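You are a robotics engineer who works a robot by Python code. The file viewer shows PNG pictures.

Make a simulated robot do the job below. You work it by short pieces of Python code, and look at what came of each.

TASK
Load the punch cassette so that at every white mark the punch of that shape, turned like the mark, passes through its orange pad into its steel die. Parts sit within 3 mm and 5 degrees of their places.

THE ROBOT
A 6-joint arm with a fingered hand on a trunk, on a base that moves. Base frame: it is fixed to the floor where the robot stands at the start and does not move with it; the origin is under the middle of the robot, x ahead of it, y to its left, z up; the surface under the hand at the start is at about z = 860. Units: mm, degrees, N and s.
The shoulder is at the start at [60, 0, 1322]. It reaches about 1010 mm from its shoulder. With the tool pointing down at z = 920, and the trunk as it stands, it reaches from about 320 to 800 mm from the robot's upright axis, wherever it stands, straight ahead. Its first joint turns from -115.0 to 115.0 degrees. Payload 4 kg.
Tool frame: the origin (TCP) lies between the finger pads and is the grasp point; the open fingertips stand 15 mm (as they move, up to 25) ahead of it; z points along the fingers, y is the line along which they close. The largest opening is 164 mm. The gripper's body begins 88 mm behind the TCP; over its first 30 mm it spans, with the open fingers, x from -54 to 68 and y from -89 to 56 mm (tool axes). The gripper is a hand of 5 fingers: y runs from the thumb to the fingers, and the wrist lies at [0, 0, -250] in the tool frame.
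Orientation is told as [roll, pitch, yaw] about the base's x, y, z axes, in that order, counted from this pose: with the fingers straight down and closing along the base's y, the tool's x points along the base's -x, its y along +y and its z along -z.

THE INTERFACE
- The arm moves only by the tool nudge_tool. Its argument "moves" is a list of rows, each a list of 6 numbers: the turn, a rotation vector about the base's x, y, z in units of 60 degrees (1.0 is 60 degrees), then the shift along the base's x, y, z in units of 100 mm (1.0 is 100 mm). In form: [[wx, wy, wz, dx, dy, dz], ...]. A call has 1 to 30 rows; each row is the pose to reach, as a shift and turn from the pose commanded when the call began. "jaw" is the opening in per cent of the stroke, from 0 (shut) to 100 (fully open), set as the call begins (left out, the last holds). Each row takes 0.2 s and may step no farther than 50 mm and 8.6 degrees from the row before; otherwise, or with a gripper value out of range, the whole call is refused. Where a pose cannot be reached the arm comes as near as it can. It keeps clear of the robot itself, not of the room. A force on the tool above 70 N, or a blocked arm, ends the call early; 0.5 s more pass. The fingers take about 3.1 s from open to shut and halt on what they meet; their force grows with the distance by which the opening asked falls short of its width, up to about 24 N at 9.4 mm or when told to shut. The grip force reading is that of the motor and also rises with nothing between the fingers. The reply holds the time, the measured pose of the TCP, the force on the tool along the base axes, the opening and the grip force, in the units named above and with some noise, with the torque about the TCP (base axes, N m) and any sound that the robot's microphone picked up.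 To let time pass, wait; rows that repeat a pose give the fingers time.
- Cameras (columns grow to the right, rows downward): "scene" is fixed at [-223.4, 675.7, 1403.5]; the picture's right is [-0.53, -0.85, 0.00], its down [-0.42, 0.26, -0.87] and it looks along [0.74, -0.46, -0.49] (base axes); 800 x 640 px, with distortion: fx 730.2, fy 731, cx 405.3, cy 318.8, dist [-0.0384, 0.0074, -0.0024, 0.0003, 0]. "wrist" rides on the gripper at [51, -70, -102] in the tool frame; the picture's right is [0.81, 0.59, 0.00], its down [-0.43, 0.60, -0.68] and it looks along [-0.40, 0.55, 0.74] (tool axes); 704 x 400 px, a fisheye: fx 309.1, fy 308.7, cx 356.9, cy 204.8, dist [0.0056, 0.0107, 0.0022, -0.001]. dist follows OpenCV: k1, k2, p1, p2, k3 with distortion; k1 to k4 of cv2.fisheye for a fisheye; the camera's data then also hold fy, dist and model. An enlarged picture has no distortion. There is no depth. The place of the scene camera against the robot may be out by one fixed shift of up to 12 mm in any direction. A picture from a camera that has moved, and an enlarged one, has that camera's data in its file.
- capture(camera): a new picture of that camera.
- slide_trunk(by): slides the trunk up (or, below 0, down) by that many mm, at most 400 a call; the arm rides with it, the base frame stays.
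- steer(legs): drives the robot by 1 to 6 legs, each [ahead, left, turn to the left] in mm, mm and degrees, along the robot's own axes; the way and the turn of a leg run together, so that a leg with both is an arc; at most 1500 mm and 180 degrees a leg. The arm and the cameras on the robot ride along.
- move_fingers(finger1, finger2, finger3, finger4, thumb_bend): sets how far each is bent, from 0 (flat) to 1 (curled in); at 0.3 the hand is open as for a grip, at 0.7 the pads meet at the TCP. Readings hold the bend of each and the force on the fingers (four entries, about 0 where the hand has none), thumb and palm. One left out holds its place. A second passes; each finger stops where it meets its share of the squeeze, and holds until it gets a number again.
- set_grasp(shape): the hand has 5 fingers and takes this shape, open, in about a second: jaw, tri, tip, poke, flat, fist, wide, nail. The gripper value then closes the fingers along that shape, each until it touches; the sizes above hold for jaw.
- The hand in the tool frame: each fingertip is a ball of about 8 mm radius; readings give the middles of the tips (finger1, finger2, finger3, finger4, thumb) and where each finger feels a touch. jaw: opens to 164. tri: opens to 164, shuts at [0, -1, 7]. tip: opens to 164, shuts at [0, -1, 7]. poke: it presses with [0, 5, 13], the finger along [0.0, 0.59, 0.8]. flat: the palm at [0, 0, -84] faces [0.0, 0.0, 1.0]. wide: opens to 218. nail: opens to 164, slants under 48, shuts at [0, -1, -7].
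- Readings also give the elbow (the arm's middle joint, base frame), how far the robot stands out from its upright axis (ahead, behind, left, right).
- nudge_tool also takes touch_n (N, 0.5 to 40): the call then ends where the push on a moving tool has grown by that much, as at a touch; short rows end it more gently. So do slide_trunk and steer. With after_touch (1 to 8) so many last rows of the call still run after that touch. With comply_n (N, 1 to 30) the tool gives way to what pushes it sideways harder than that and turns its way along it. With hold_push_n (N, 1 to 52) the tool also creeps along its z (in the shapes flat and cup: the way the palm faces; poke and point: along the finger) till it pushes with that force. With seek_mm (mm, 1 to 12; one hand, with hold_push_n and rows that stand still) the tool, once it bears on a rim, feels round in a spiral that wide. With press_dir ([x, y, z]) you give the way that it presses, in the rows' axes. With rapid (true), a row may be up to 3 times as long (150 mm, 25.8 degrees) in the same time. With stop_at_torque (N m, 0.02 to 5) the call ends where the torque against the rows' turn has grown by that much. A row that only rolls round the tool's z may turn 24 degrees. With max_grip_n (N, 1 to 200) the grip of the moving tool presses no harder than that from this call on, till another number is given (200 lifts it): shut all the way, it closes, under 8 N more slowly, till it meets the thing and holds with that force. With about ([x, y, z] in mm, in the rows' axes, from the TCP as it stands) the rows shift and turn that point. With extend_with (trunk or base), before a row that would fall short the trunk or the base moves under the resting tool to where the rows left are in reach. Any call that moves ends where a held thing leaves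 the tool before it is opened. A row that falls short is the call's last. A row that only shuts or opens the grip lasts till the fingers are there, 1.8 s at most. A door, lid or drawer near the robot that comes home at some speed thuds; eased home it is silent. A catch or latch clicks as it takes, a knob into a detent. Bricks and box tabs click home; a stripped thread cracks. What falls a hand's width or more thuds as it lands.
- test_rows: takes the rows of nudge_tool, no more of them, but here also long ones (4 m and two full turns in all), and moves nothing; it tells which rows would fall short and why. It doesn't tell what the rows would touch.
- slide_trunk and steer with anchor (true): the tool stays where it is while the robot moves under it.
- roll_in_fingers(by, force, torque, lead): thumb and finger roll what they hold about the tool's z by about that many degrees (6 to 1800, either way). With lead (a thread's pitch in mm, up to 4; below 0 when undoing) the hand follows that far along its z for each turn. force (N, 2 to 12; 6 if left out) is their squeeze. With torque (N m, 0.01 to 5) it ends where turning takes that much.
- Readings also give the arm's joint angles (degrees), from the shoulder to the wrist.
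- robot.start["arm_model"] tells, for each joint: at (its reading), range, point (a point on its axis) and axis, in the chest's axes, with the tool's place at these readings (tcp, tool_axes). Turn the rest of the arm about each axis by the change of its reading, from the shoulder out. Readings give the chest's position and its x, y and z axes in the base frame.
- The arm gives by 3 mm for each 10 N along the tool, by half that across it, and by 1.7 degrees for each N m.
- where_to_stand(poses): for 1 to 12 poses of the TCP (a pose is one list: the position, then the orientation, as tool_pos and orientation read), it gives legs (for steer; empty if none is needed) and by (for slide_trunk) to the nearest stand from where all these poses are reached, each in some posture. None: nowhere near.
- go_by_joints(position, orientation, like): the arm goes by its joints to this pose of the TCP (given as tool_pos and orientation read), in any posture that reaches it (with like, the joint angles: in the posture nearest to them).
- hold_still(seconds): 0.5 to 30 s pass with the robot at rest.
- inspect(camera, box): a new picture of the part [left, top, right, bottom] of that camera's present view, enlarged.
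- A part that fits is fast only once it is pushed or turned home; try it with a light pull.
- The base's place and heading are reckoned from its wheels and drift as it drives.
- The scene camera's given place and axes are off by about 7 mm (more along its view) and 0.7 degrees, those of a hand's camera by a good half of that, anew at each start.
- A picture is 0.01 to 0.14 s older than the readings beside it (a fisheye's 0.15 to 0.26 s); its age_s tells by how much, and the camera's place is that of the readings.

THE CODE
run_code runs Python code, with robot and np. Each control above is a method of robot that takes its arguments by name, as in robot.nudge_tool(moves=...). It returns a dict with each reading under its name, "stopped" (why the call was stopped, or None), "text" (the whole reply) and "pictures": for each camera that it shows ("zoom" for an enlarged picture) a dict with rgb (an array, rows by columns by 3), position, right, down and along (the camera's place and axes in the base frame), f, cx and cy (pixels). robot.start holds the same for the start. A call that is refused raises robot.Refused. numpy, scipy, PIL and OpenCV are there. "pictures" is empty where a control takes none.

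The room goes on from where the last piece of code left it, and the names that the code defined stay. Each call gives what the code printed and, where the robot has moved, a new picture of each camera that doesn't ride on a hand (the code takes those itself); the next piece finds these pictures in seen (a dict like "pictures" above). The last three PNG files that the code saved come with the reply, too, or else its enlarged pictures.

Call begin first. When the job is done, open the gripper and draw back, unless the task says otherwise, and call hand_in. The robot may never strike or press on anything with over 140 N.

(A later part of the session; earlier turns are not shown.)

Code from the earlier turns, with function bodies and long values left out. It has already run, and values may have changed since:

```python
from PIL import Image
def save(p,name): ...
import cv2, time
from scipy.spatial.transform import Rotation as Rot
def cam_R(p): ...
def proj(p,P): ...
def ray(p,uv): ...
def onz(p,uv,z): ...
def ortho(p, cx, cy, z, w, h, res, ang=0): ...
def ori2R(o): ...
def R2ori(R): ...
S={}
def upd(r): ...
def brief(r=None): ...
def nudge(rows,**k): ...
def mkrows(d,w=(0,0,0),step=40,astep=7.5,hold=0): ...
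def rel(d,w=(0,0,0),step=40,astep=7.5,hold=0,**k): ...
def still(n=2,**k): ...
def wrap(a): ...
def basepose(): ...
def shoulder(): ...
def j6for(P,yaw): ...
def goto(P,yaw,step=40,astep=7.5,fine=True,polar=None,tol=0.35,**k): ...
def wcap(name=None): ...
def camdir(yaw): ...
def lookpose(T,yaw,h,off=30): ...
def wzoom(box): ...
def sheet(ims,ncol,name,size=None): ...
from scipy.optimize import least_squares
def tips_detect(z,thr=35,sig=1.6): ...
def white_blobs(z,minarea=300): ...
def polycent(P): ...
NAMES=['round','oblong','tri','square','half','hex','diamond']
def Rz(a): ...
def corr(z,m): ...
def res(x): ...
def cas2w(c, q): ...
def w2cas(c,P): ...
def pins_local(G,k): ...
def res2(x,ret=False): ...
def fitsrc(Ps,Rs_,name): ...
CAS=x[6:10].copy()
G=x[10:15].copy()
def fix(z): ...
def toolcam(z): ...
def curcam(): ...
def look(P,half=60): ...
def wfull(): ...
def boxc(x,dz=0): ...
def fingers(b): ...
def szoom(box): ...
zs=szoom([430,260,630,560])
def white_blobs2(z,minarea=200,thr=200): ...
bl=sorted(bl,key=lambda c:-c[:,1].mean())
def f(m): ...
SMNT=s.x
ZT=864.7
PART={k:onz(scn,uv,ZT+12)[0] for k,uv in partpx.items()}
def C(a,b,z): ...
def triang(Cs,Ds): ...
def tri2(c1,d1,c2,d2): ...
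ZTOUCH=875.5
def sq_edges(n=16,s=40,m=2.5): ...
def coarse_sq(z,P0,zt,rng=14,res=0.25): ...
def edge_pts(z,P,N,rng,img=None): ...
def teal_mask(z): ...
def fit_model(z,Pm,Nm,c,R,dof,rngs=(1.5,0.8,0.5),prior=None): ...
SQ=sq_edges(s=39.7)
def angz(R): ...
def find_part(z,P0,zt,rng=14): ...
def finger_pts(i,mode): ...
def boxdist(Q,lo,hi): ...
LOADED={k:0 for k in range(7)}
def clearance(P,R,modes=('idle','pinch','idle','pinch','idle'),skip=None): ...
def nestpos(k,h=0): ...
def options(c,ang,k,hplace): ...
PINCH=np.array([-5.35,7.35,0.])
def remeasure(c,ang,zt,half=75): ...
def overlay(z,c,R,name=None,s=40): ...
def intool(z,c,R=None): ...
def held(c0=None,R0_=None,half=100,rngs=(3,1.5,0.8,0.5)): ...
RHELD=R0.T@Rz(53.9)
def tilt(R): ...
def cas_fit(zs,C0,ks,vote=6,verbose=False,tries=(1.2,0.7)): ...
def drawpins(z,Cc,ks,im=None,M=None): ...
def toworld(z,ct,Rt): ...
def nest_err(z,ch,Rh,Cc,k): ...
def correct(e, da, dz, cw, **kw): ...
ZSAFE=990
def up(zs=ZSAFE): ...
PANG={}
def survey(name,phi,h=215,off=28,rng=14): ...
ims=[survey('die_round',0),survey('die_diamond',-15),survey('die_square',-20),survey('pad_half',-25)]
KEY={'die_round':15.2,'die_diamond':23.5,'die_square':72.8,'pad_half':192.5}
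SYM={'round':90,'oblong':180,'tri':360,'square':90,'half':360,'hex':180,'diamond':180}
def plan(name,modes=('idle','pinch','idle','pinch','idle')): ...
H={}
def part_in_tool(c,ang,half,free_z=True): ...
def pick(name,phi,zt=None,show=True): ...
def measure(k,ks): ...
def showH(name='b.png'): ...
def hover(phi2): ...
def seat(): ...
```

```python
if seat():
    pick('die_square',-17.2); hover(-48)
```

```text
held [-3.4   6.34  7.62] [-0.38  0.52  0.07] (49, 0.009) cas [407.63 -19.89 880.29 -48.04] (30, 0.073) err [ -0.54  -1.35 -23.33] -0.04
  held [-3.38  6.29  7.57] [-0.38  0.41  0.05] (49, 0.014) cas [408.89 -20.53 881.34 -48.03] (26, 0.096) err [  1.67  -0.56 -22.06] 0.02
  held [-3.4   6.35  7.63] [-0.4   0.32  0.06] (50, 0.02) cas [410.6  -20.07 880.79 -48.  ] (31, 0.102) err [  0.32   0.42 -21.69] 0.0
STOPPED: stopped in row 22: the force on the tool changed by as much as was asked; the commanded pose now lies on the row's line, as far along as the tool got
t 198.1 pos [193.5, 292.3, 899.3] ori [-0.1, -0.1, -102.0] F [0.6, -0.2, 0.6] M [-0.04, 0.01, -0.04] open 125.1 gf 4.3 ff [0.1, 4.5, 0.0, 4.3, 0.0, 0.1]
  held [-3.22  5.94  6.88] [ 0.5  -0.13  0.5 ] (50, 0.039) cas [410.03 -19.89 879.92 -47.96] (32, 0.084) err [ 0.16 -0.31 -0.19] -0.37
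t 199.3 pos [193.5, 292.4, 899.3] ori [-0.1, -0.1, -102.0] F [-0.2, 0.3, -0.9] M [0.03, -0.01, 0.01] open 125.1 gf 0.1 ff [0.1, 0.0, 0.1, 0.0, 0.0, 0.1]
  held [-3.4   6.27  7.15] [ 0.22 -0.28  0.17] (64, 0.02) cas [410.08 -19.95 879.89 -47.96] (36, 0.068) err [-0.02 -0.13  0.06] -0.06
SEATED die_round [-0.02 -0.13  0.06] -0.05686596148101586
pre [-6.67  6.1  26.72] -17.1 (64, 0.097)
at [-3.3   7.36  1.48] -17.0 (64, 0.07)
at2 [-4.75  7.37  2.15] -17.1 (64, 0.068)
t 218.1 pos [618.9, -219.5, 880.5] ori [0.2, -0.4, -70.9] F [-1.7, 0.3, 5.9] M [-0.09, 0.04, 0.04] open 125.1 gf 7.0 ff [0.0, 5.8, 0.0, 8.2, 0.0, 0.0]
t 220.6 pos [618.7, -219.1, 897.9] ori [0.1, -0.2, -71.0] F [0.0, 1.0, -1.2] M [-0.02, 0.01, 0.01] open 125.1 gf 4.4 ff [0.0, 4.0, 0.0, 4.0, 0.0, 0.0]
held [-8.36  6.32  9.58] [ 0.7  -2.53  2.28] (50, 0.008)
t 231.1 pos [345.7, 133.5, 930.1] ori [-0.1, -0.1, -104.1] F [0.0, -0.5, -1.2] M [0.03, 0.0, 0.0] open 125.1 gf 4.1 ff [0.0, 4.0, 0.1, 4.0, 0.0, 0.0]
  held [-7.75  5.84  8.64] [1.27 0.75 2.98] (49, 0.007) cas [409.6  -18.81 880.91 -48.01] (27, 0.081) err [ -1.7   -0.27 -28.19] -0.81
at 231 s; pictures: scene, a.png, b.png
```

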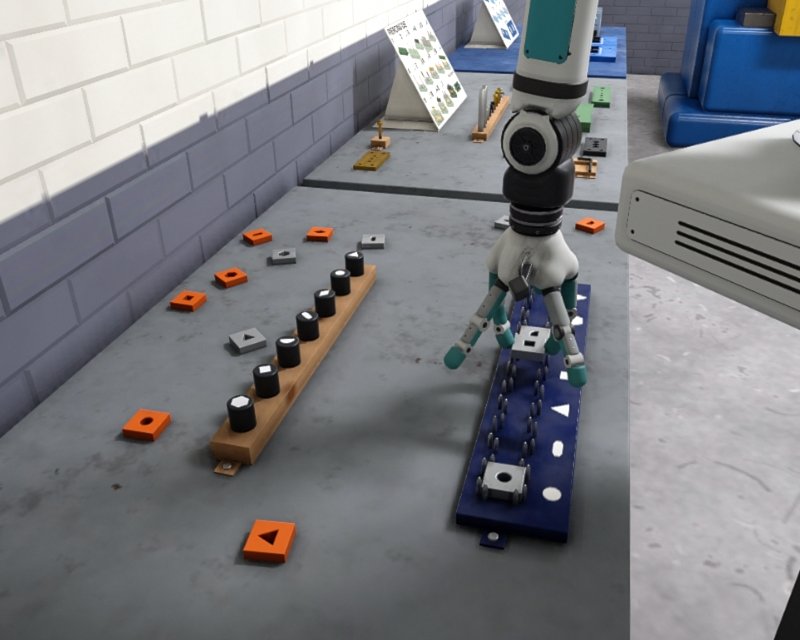

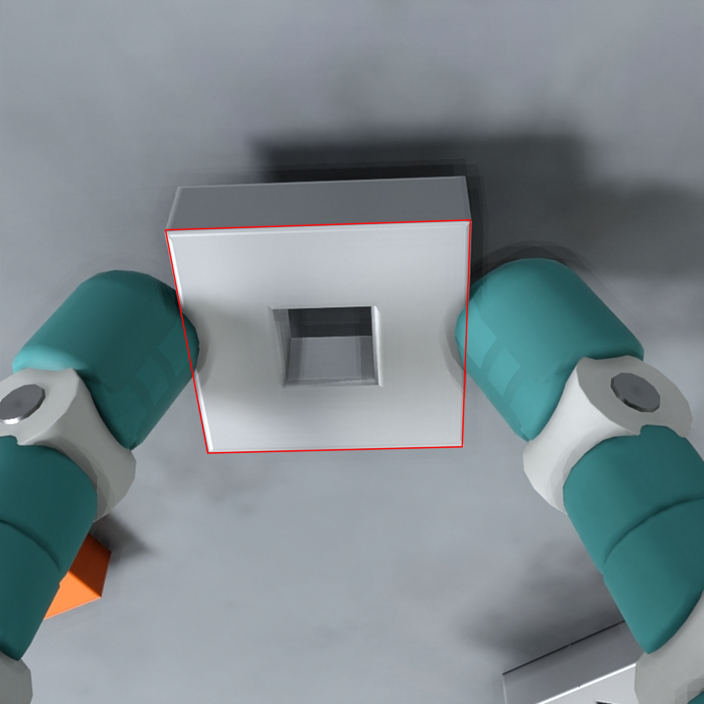

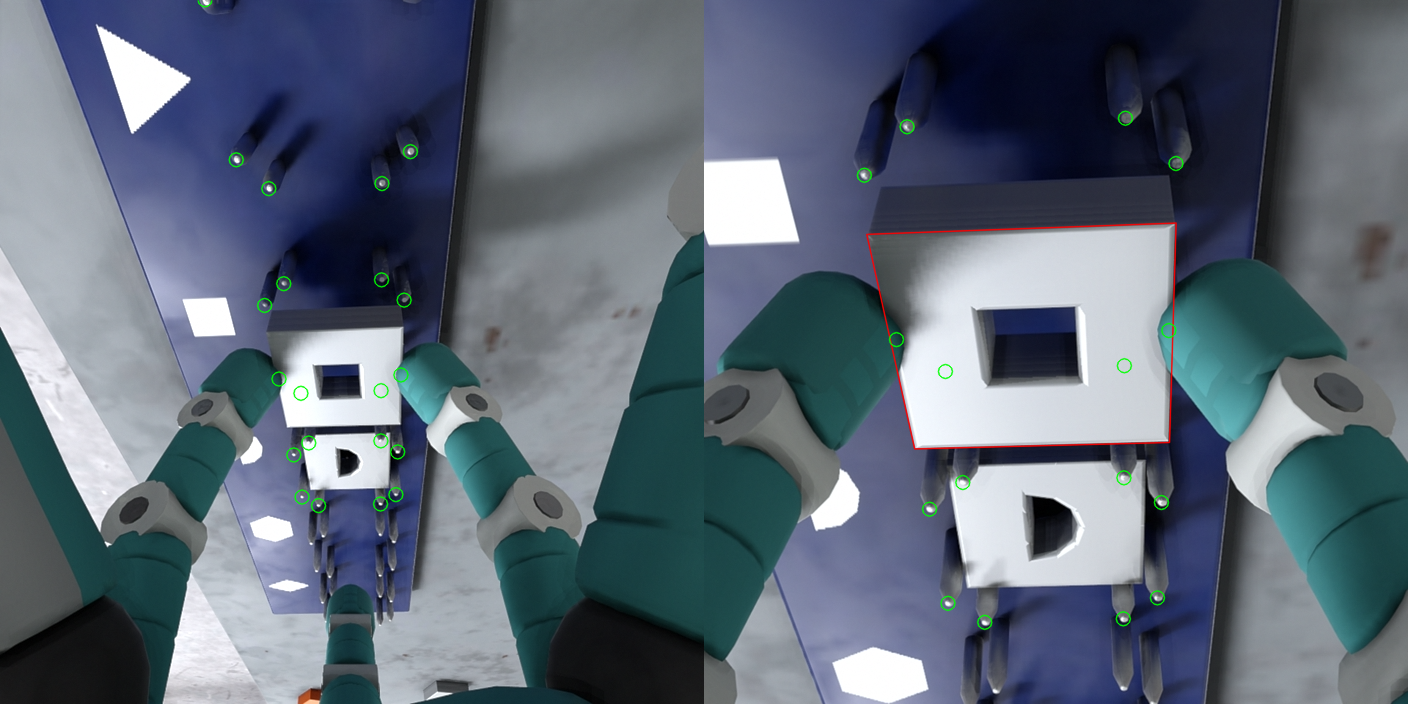

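```python
if seat():
    up()
    pick('die_diamond',-66.5); hover(-48)
```

```text
held [-7.73  5.83  8.62] [1.19 0.93 3.01] (49, 0.007) cas [409.68 -19.67 879.28 -48.13] (25, 0.116) err [ -0.44  -0.61 -25.26] -0.14
  held [-7.76  5.85  8.65] [1.19 0.93 3.  ] (50, 0.007) cas [408.17 -20.17 879.96 -48.57] (25, 0.13) err [  0.37  -0.56 -23.56] 0.01
STOPPED: stopped in row 22: the force on the tool changed by as much as was asked; the commanded pose now lies on the row's line, as far along as the tool got
t 237.3 pos [344.7, 132.6, 899.9] ori [0.0, 0.2, -105.5] F [-0.2, -0.3, -1.1] M [-0.03, 0.01, -0.02] open 125.1 gf 4.5 ff [0.0, 4.3, 0.0, 4.4, 0.0, 0.0]
  held [-7.31  5.65  8.21] [ 0.32 -0.15  3.45] (51, 0.026) cas [410.44 -20.67 879.98 -48.07] (28, 0.097) err [ 0.12 -0.68 -0.28] 0.11
t 238.5 pos [344.7, 131.5, 900.4] ori [0.0, 0.2, -105.5] F [0.8, -0.1, -0.7] M [0.0, 0.0, 0.01] open 125.1 gf 0.0 ff [0.0, 0.1, 0.1, 0.0, 0.0, 0.1]
  held [-7.12  5.87  8.75] [-0.13  0.69  3.47] (64, 0.017) cas [410.11 -19.78 879.53 -48.03] (32, 0.114) err [-0.08 -0.15 -0.02] 0.08
SEATED die_square [-0.08 -0.15 -0.02] 0.07952520599759794
pre [-4.62  5.6  26.5 ] -66.6 (52, 0.037)
at [-2.26  3.45 -1.08] -66.5 (63, 0.126)
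at2 [-8.13  9.56  4.64] -66.9 (64, 0.065)
t 254.9 pos [764.3, -184.2, 882.3] ori [0.4, 0.0, -120.6] F [-0.4, -0.3, 4.1] M [-0.05, -0.01, -0.03] open 125.1 gf 5.0 ff [0.1, 4.6, 0.0, 5.1, 0.0, 0.1]
t 257.4 pos [763.2, -185.2, 901.1] ori [0.3, 0.0, -120.6] F [-0.2, 0.1, -1.8] M [0.01, 0.02, 0.01] open 125.1 gf 3.4 ff [0.0, 4.1, 0.1, 4.1, 0.1, 0.0]
held [-6.11  8.65  9.47] [-2.77 -2.44 -1.29] (49, 0.058)
t 265.2 pos [490.0, -34.1, 928.3] ori [-0.2, 0.0, -100.6] F [-0.1, -0.5, -1.5] M [0.03, 0.0, 0.02] open 125.1 gf 4.3 ff [0.0, 4.1, 0.1, 4.1, 0.0, 0.1]
  held [-6.44  8.83  8.04] [-0.6   4.75  0.37] (48, 0.054) cas [409.3  -19.31 878.22 -47.84] (12, 0.102) err [ -1.28   1.06 -30.33] -1.56
at 265 s; pictures: scene, a.png, b.png
```

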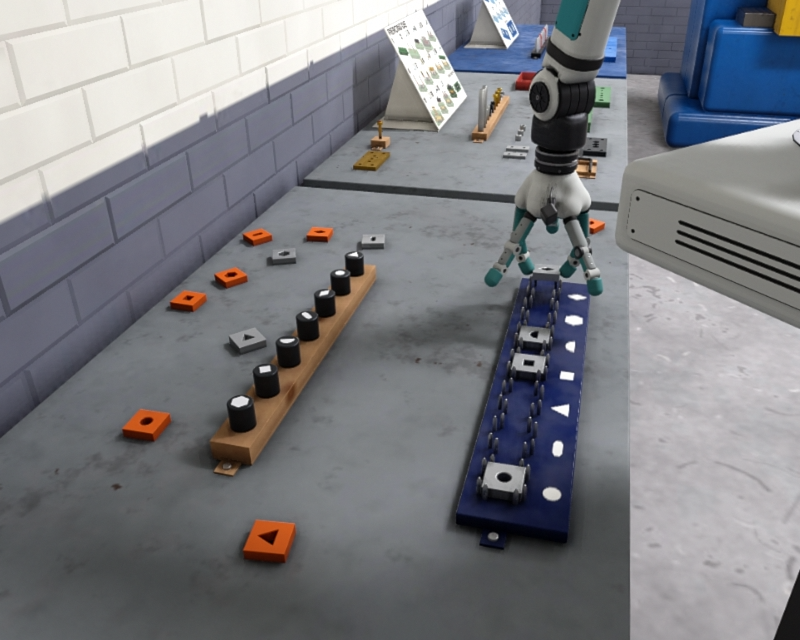

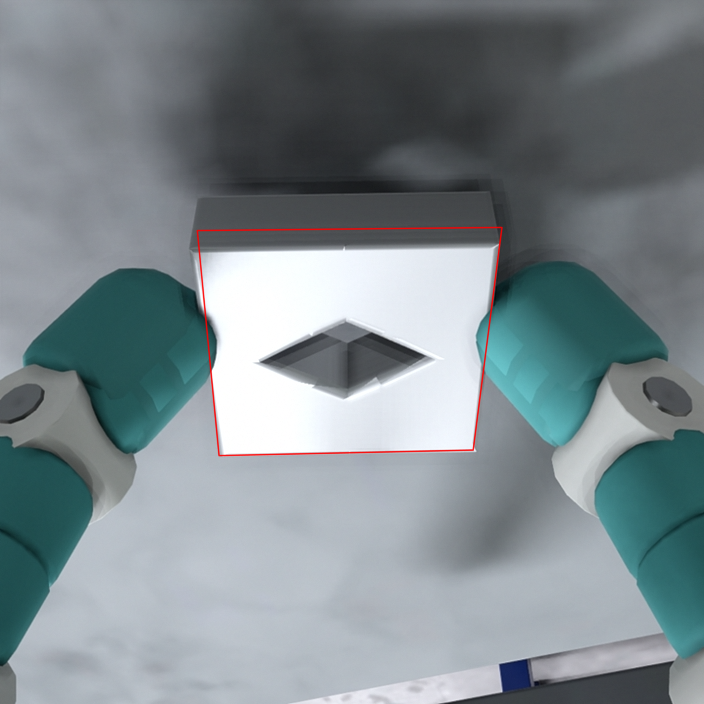

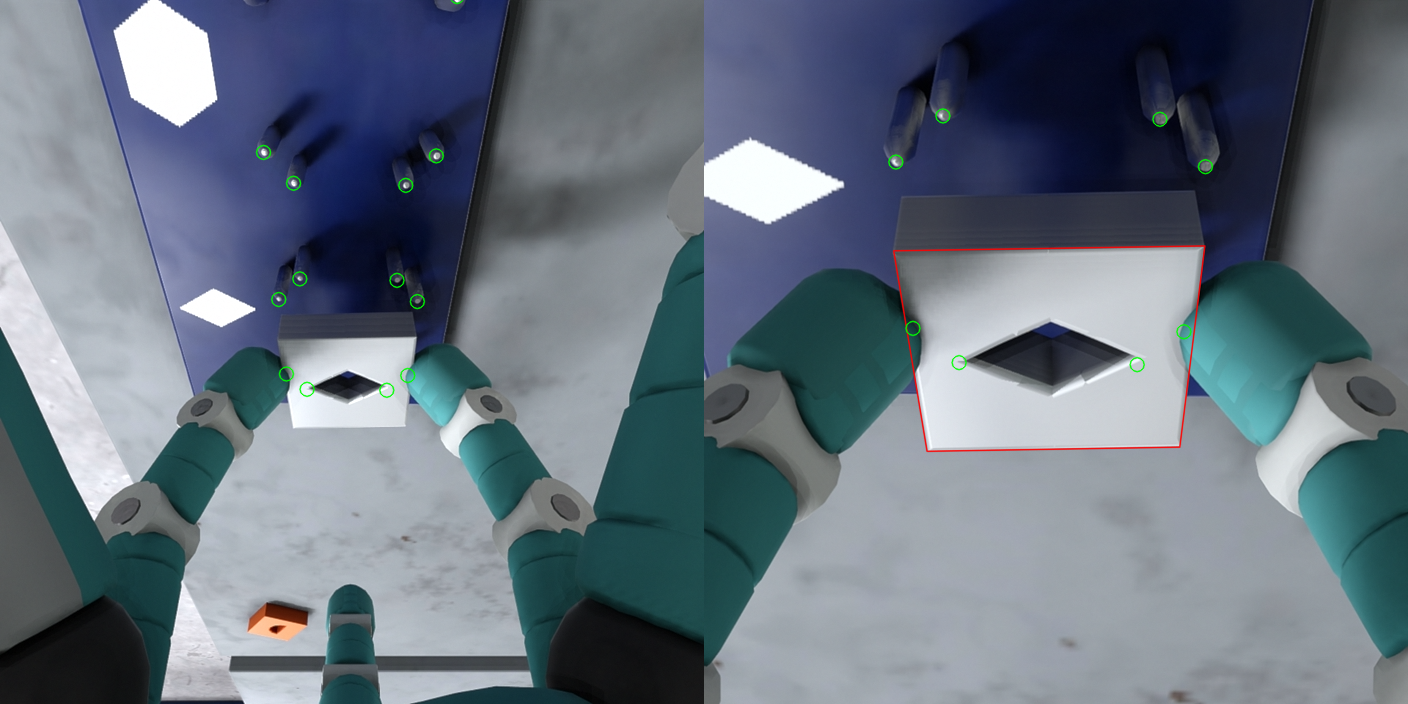

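```python
def correct(e,da,dz,cw,level=True,**kw):
    Rr=Rz(da)
    if level and 'z' in H:
        _,Rw=toworld(H['z'],H['ch'],H['Rh']); n=Rw[:,2]; ax=np.cross(n,[0,0,1.]); t=np.degrees(np.linalg.norm(ax))
        if t>1.8: Rr=Rr@Rot.from_rotvec(ax*0.85).as_matrix(); cw=cw-12*n
    off=cw-S['p']; d=np.r_[e[:2],dz]+(off-Rr@off)
    return rel(d,Rot.from_matrix(Rr).as_rotvec(degrees=True),astep=2,**kw)
def wtilt():
    _,Rw=toworld(H['z'],H['ch'],H['Rh']); return np.degrees(np.arccos(Rw[2,2]))
def seat():
    k=H['k']; ks=H['ks']; base=12 if H['name'].startswith('pad') else 0
    e,da,cw=H['e']; assert np.linalg.norm(e[:2])<6 and abs(da)<4 and H['info'][0]>=8
    correct(e,da,e[2]+G[4]+4,cw,step=5)
    for it in range(3):
        e,da,cw=measure(k,ks)
        if np.linalg.norm(e[:2])<0.8 and abs(da)<0.8 and wtilt()<2.5: break
        correct(e*0.7,da*0.7,0,cw)
    dz=e[2]+base-2.5
    r=rel([0,0,dz],step=1.2,touch_n=2.5,hold=2); brief()
    e,da,cw=measure(k,ks); print('tilt',wtilt())
    ok=abs(e[2]+base)<1.3 and wtilt()<3.5
    if ok:
        fingers([None,0.58,None,0.58,None]); brief()
        e,da,cw=measure(k,ks); showH()
        rel([0,0,30],step=6); LOADED[k]+=1; print('SEATED',H['name'],e,da,wtilt())
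    else:
        showH(); print('NOT SEATED')
    return ok
def part_in_tool(c,ang,half,free_z=True):
    z=look(c,half)
    c,R,q=fit_model(z,*SQ,c,Rz(ang),[0,1,5],rngs=(4,2,1))
    c,R,q=fit_model(z,*SQ,c,R,[0,1,2,5],rngs=(1.5,0.8,0.5),prior=np.array([0,0,0.25,0,0,0]))
    return z,c,angz(R),q
def held(c0=None,R0_=None,half=100,rngs=(4.5,2.5,1.2,0.6)):
    z=look(S['p']+S['R']@np.array([-4,7,4.]),half); tc=toolcam(z)
    c,R,q=fit_model(tc,*SQ,c0,R0_,[0,1,2,3,4,5],rngs=rngs)
    return z,tc,c,R,q
H['e']=measure(H['k'],H['ks'])
seat()
```

```text
held [-6.44  8.84  8.06] [-0.6   4.72  0.37] (48, 0.048) cas [409.3  -19.33 878.22 -47.84] (12, 0.108) err [ -1.3    1.07 -30.31] -1.55
  held [-6.22  8.5   7.6 ] [-0.25  5.46  0.61] (48, 0.046) cas [409.77 -16.64 878.11 -48.58] (11, 0.204) err [  0.7    1.14 -23.65] -1.15
  held [-6.16  8.4   7.48] [-0.23  5.81  0.68] (48, 0.032) cas [413.1  -17.95 879.06 -48.41] (9, 0.146) err [  2.21  -0.18 -22.78] 0.06
  held [-6.17  8.41  7.48] [-0.26  5.83  0.69] (48, 0.045) cas [412.57 -18.74 879.   -47.82] (8, 0.123) err [  0.86  -0.94 -23.09] 0.64
STOPPED: stopped in row 13: the force on the tool changed by as much as was asked; the commanded pose now lies on the row's line, as far along as the tool got
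t 271.1 pos [490.5, -31.8, 910.1] ori [3.6, -2.3, -102.6] F [-2.2, 1.1, -0.4] M [0.01, 0.04, -0.04] open 125.1 gf 4.3 ff [0.0, 4.1, 0.0, 5.0, 0.0, 0.0]
  held [-4.86  5.97  5.71] [  0.49 -10.07   0.97] (50, 0.037) cas [410.49 -18.81 880.37 -48.03] (14, 0.071) err [ -0.94  -0.35 -12.48] -0.33
tilt 14.277499344924522
NOT SEATED
at 271 s; pictures: scene, b.png
```

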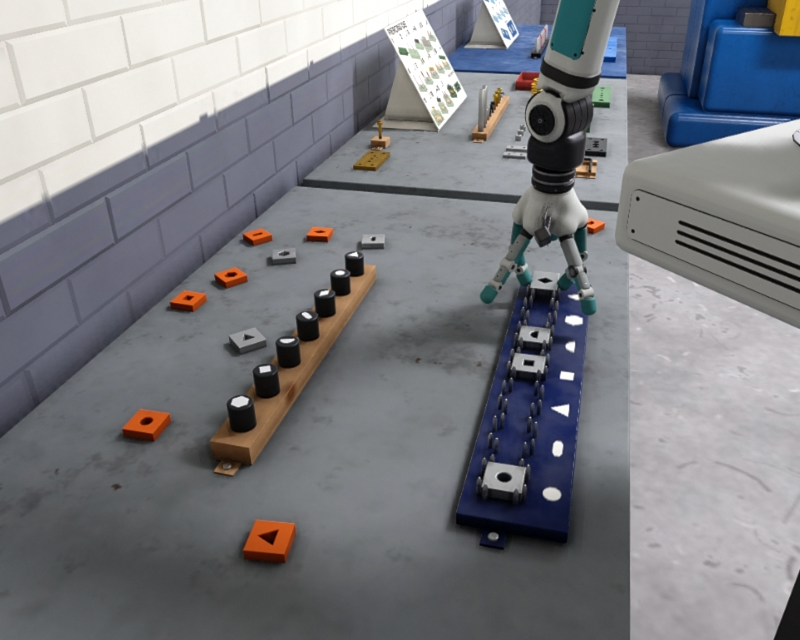

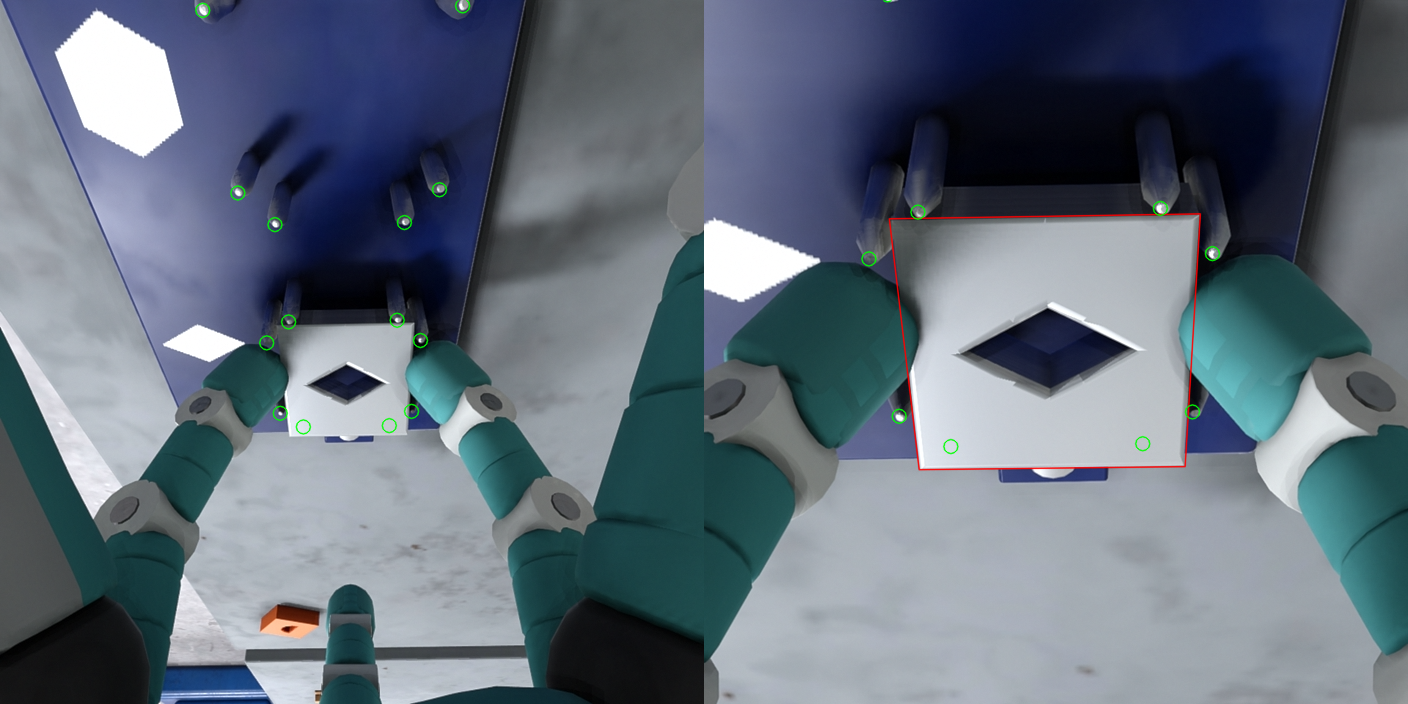

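```python
rel([0,0,25],step=3); brief()
def setdown(a,b,phi,name):
    yaw=phi-53.9
    if S['p'][2]<ZSAFE-3: rel([0,0,ZSAFE-S['p'][2]],step=15)
    P=C(a,b,ZSAFE)-9.1*camdir(yaw); goto(P,yaw,step=25,astep=6,fine=False)
    P[2]=ZT+12+H['ch'][2]+10; print(clearance(P-[0,0,10],ori2R([0,0,yaw]))); goto(P,yaw,step=15)
    r=rel([0,0,-16],step=1.2,touch_n=2.5,hold=2); brief()
    z,tc,ch,Rh,q=held(H['ch'],H['Rh']); cw,Rw=toworld(z,ch,Rh); print('down',cw,tilt(Rh))
    assert abs(cw[2]-ZT-12)<2.5
    fingers([None,0.58,None,0.58,None]); rel([0,0,30],step=6)
    PART[name]=np.r_[cw[:2],ZT+12]; return angz(Rw)
a_=setdown(200,190,-48,'die_diamond'); print(a_)
pick('die_diamond',-48); hover(-48)
```

```text
t 273.2 pos [490.1, -30.7, 933.6] ori [3.6, -2.3, -102.6] F [-0.8, 0.0, -1.3] M [0.02, -0.01, 0.01] open 125.1 gf 4.5 ff [0.0, 4.5, 0.1, 4.3, 0.1, 0.0]
{'rack': 56, 'pun': 76, 'wall': 386, 'pins': 36, 'load': 99}
STOPPED: stopped in row 11: the force on the tool changed by as much as was asked; the commanded pose now lies on the row's line, as far along as the tool got
t 282.0 pos [679.6, -34.7, 882.9] ori [0.0, 0.4, -102.1] F [-0.4, -0.4, 0.0] M [-0.01, 0.0, 0.03] open 125.1 gf 5.1 ff [0.0, 4.6, 0.1, 5.0, 0.0, 0.1]
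down [686.27 -42.33 876.04] [-0.06 -0.78  1.42]
-46.86138345978909
pre [-5.71  6.88 29.58] -47.4 (49, 0.076)
STOPPED: stopped in row 5: the force on the tool changed by as much as was asked; the commanded pose now lies on the row's line, as far along as the tool got
at [-5.18  6.55 -0.45] -47.1 (64, 0.054)
at2 [-4.58  6.61 -0.26] -47.0 (64, 0.063)
t 295.7 pos [680.0, -37.0, 880.0] ori [0.3, -0.2, -101.3] F [0.2, -2.4, 6.9] M [-0.1, 0.01, -0.02] open 125.1 gf 6.5 ff [0.1, 5.0, 0.0, 8.0, 0.0, 0.0]
t 298.4 pos [679.7, -35.5, 897.9] ori [0.1, 0.2, -101.2] F [-0.2, 0.2, -1.6] M [0.0, 0.0, -0.02] open 125.1 gf 3.8 ff [0.1, 3.9, 0.0, 3.8, 0.0, 0.0]
held [-3.37  6.02  8.63] [-0.62 -1.68 -0.28] (49, 0.057)
t 304.5 pos [492.4, -36.4, 928.7] ori [0.2, 0.4, -101.3] F [0.7, 0.5, -2.6] M [0.02, -0.01, 0.03] open 125.1 gf 3.9 ff [0.1, 3.9, 0.0, 3.7, 0.1, 0.0]
  held [-2.78  4.94  7.21] [1.21 0.5  0.67] (49, 0.071) cas [410.63 -20.56 878.85 -47.53] (12, 0.148) err [  0.43  -1.22 -30.3 ] -0.8
at 305 s; pictures: scene, a.png, b.png
```

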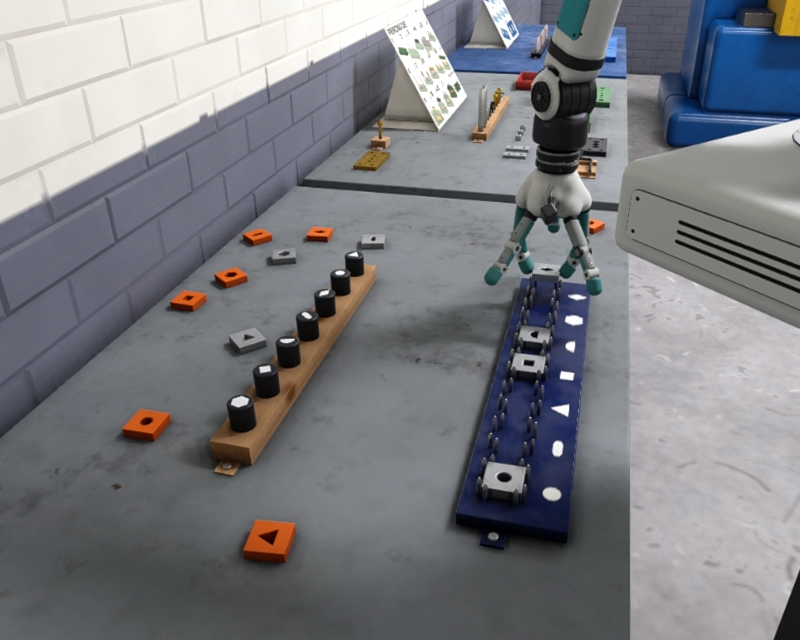

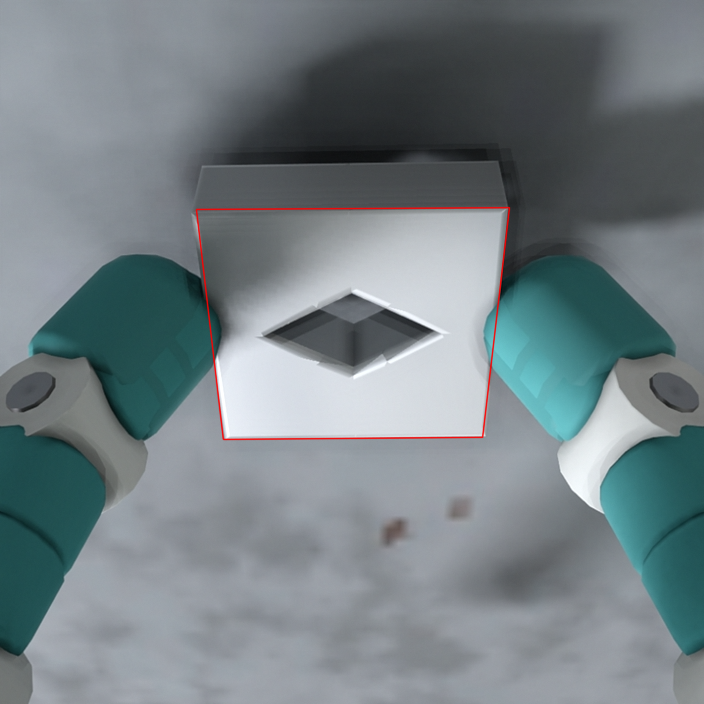

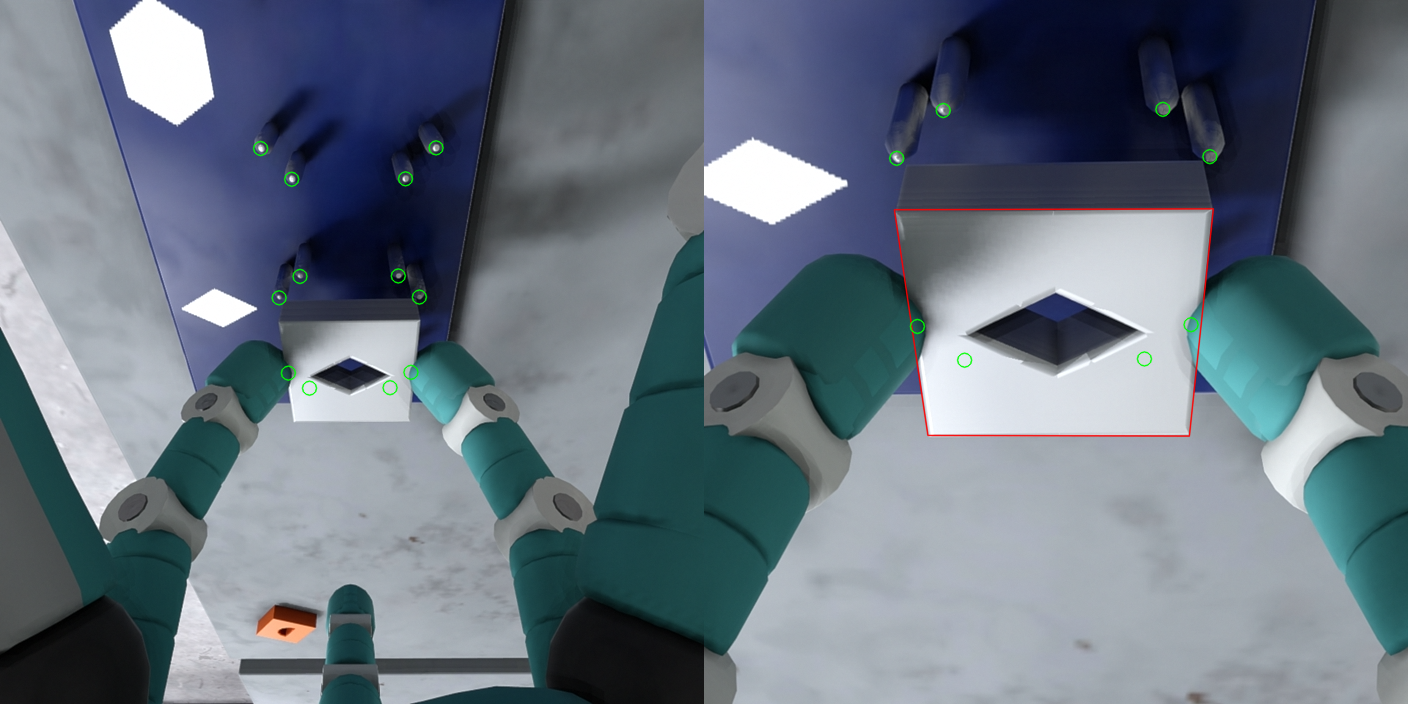

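```python
MAREA={}
zs_c=corr(zs,SMNT)
for k_,c_ in enumerate(bl):
    ce,ar=polycent(onz(zs_c,c_,CAS[2])); MAREA[k_]=ar
print(MAREA)
def marks_in(z,Cc,ks):
    out=[]
    for c_ in white_blobs2(z,150,185):
        if c_.min()<2 or c_.max()>701: continue
        q=w2cas(Cc,onz(z,c_,Cc[2]))
        ce,ar=polycent(q); k=int(round(ce[0]/G[0]))+5
        if k in ks and np.hypot(ce[0]-(k-5)*G[0],ce[1])<3 and 0.93<ar/MAREA[k]<1.2:
            out.append((k,proj(z,cas2w(Cc,[ce[0],ce[1],0])),ar/MAREA[k]))
    return out
cas_fit0=cas_fit
def cas_fit(zs,C0,ks,vote=6):
    Cc,info,M=cas_fit0(zs,C0,ks,vote)
    MM=[(zi,)+m for zi,z in enumerate(zs) for m in marks_in(z,Cc,ks)]
    def f(x):
        out=[]
        for zi,P,uv in M: out+=list(w2cas(x,onz(zs[zi],uv,x[2]+G[4]))[0,:2]-P[:2])
        for zi,k,uv,_ in MM: out+=list(2*(w2cas(x,onz(zs[zi],uv,x[2]))[0,:2]-[(k-5)*G[0],0]))
        return np.r_[out,(x[2]-C0[2])*0.15,(x[3]-C0[3])*1.0]
    s=least_squares(f,Cc,loss='soft_l1',f_scale=0.15)
    return s.x,(len(M),len(MM),float(np.median(np.abs(s.fun)).round(3))),M
def seat():
    k=H['k']; ks=H['ks']; base=12 if H['name'].startswith('pad') else 0
    e,da,cw=H['e']; assert np.linalg.norm(e[:2])<6 and abs(da)<4 and H['info'][0]>=8
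    correct(e,da,e[2]+G[4]+3,cw,step=5)
    for it in range(4):
        e,da,cw=measure(k,ks)
        if np.linalg.norm(e[:2])<0.8 and abs(da)<0.8 and wtilt()<2.5: break
        correct(e*0.7,da*0.7,0,cw)
    # stage 1: bottom to the pins' cones
    r=rel([0,0,e[2]+G[4]-3.0],step=1.2,touch_n=2.5,hold=2)
    e,da,cw=measure(k,ks)
    if wtilt()>5: showH(); print('TILTED'); return False
    dz=e[2]+base-2.5
    r=rel([e[0]*0.7,e[1]*0.7,-1.0]); 
    r=rel([0,0,dz+1],step=1.2,touch_n=2.5,hold=2); brief()
    e,da,cw=measure(k,ks); print('tilt',wtilt())
    ok=abs(e[2]+base)<1.3 and wtilt()<3.5
    if ok: release()
    else: showH(); print('NOT SEATED')
    return ok
def release():
    k=H['k']; ks=H['ks']
    fingers([None,0.58,None,0.58,None]); brief()
    e,da,cw=measure(k,ks); showH()
    rel([0,0,30],step=6); LOADED[k]+=1; print('SEATED',H['name'],e,da,wtilt())
H['e']=measure(H['k'],H['ks'])
seat()
```

```text
{0: np.float64(234.24248824013193), 1: np.float64(220.1889365027164), 2: np.float64(232.92157481929462), 3: np.float64(244.92376634825996), 4: np.float64(209.33733555239542), 5: np.float64(486.7173242572319), 6: np.float64(225.65819085045405)}
  held [-2.79  4.95  7.22] [1.18 0.44 0.7 ] (49, 0.065) cas [410.76 -20.53 878.31 -47.67] (12, 1, 0.157) err [  0.48  -1.38 -30.83] -0.97
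  held [-2.76  4.94  7.14] [0.75 0.44 0.62] (50, 0.025) cas [411.24 -17.77 876.05 -48.41] (11, 1, 0.174) err [  0.78   1.14 -24.24] -0.54
  held [-2.68  4.85  7.  ] [0.98 0.56 0.69] (50, 0.036) cas [412.7  -18.15 879.3  -48.63] (9, 1, 0.061) err [  0.61   0.72 -21.64] -0.35
  held [-2.68  4.86  7.  ] [0.85 0.5  0.65] (50, 0.03) cas [411.36 -19.51 879.88 -48.06] (12, 1, 0.093) err [ -0.41   0.25 -21.11] 0.26
  held [-2.62  4.65  6.96] [0.48 0.08 0.7 ] (50, 0.012) cas [410.42 -19.93 879.43 -48.21] (10, 1, 0.077) err [ -0.5   -1.08 -16.91] 0.11
STOPPED: stopped in row 16: the force on the tool changed by as much as was asked; the commanded pose now lies on the row's line, as far along as the tool got
t 311.9 pos [493.5, -38.7, 899.5] ori [-0.1, 0.4, -103.0] F [-0.1, 0.3, -0.7] M [0.02, 0.04, 0.01] open 125.1 gf 4.5 ff [0.0, 4.4, 0.0, 4.1, 0.0, 0.0]
  held [-1.62  4.06  6.57] [ 0.23 -0.34  1.19] (50, 0.028) cas [411.36 -19.88 880.69 -47.96] (16, 0, 0.057) err [ 0.34 -0.34 -0.49] -0.19
tilt 0.45212220949598475
t 313.1 pos [493.7, -39.0, 899.5] ori [-0.1, 0.4, -103.0] F [0.5, 0.0, 0.1] M [0.01, 0.03, -0.02] open 125.1 gf 0.1 ff [0.1, 0.1, 0.0, 0.1, 0.0, 0.1]
  held [-1.37  3.91  6.73] [ 0.13 -0.4   1.17] (64, 0.025) cas [411.38 -19.86 880.63 -47.97] (20, 0, 0.063) err [ 0.26 -0.27 -0.36] -0.18
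SEATED die_diamond [ 0.26 -0.27 -0.36] -0.17623662398494844 0.39589411510483324
at 315 s; pictures: scene, b.png
```

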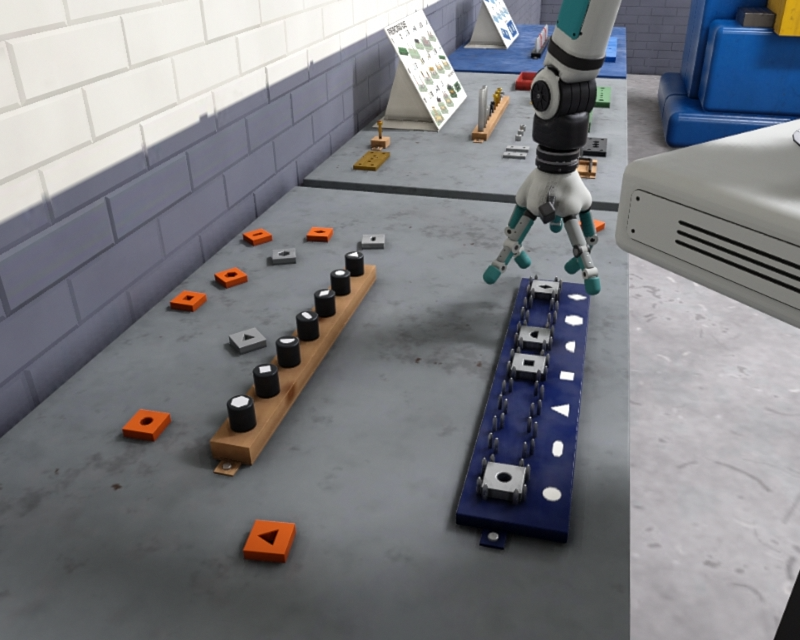

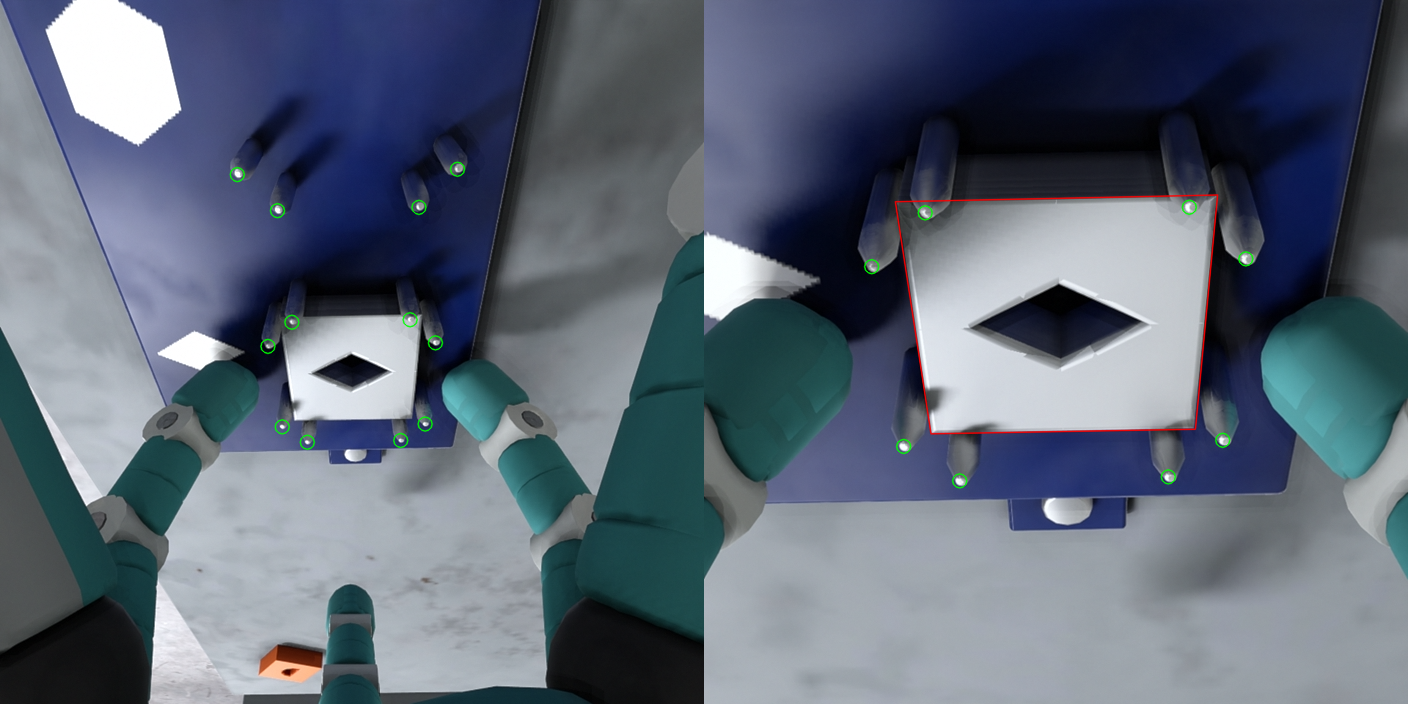

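```python
up()
ims=[survey('die_tri',30),survey('pad_round',50),survey('pad_tri',65)]
sheet(ims,3,'s.png')
```

```text
die_tri [636.36 389.41 876.7 ] 0.2 (64, 0.055) [-153.63  440.54   -3.45]
pad_round [521.8  564.38 876.7 ] 43.5 (64, 0.066) [-360.3   472.52   -3.45]
pad_tri [271.63 515.92 876.7 ] 49.4 (64, 0.069) [-491.74  254.21   -3.45]
at 324 s; pictures: scene, s.png
```

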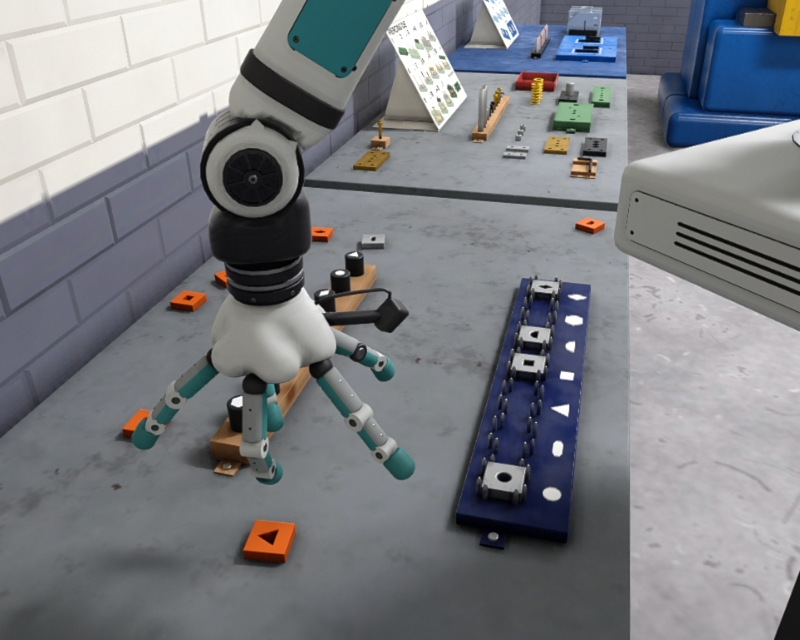

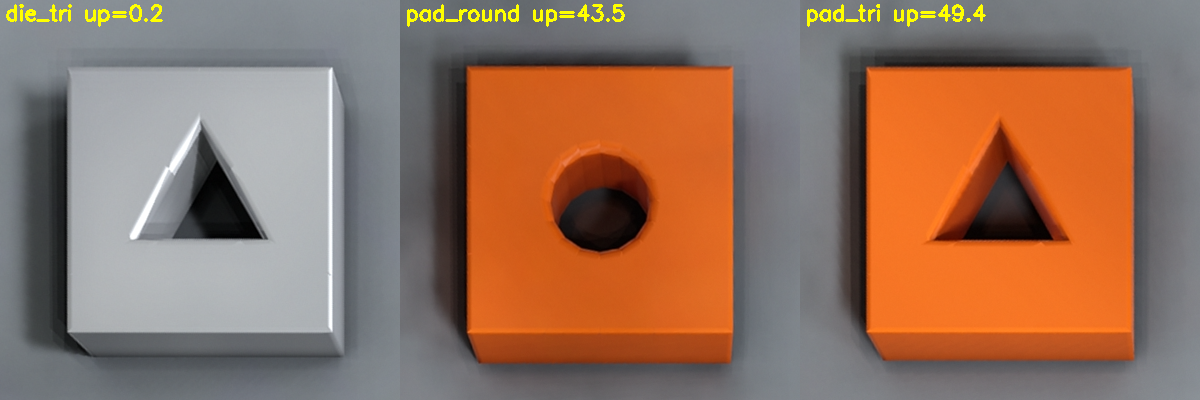

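```python
KEY.update(die_tri=0.2,pad_round=43.5,pad_tri=49.4)
RK=[]
for a,phi in[(-280,42),(-280,-138),(-144,-138),(-144,42),(-8,42),(-8,-138)]:
    T=C(a,351,ZT+55); yaw=phi-53.9
    P=lookpose(T,yaw,200,20)
    if abs(j6for(P,yaw))>165: yaw+=25; P=lookpose(T,yaw,200,20)
    goto(P,yaw,fine=False); upd(robot.hold_still(seconds=0.5))
    RK.append(fix(wzoom([217,0,497,280])))
ims=[]
for z,a in zip(RK,(-280,-280,-144,-144,-8,-8)):
    c=C(a,351,0); ims.append(ortho(z,c[0],c[1],ZT+55,220,110,0.3,CAS[3]+90))
sheet(ims,2,'s.png')
```

```text
at 349 s; pictures: scene, s.png
```

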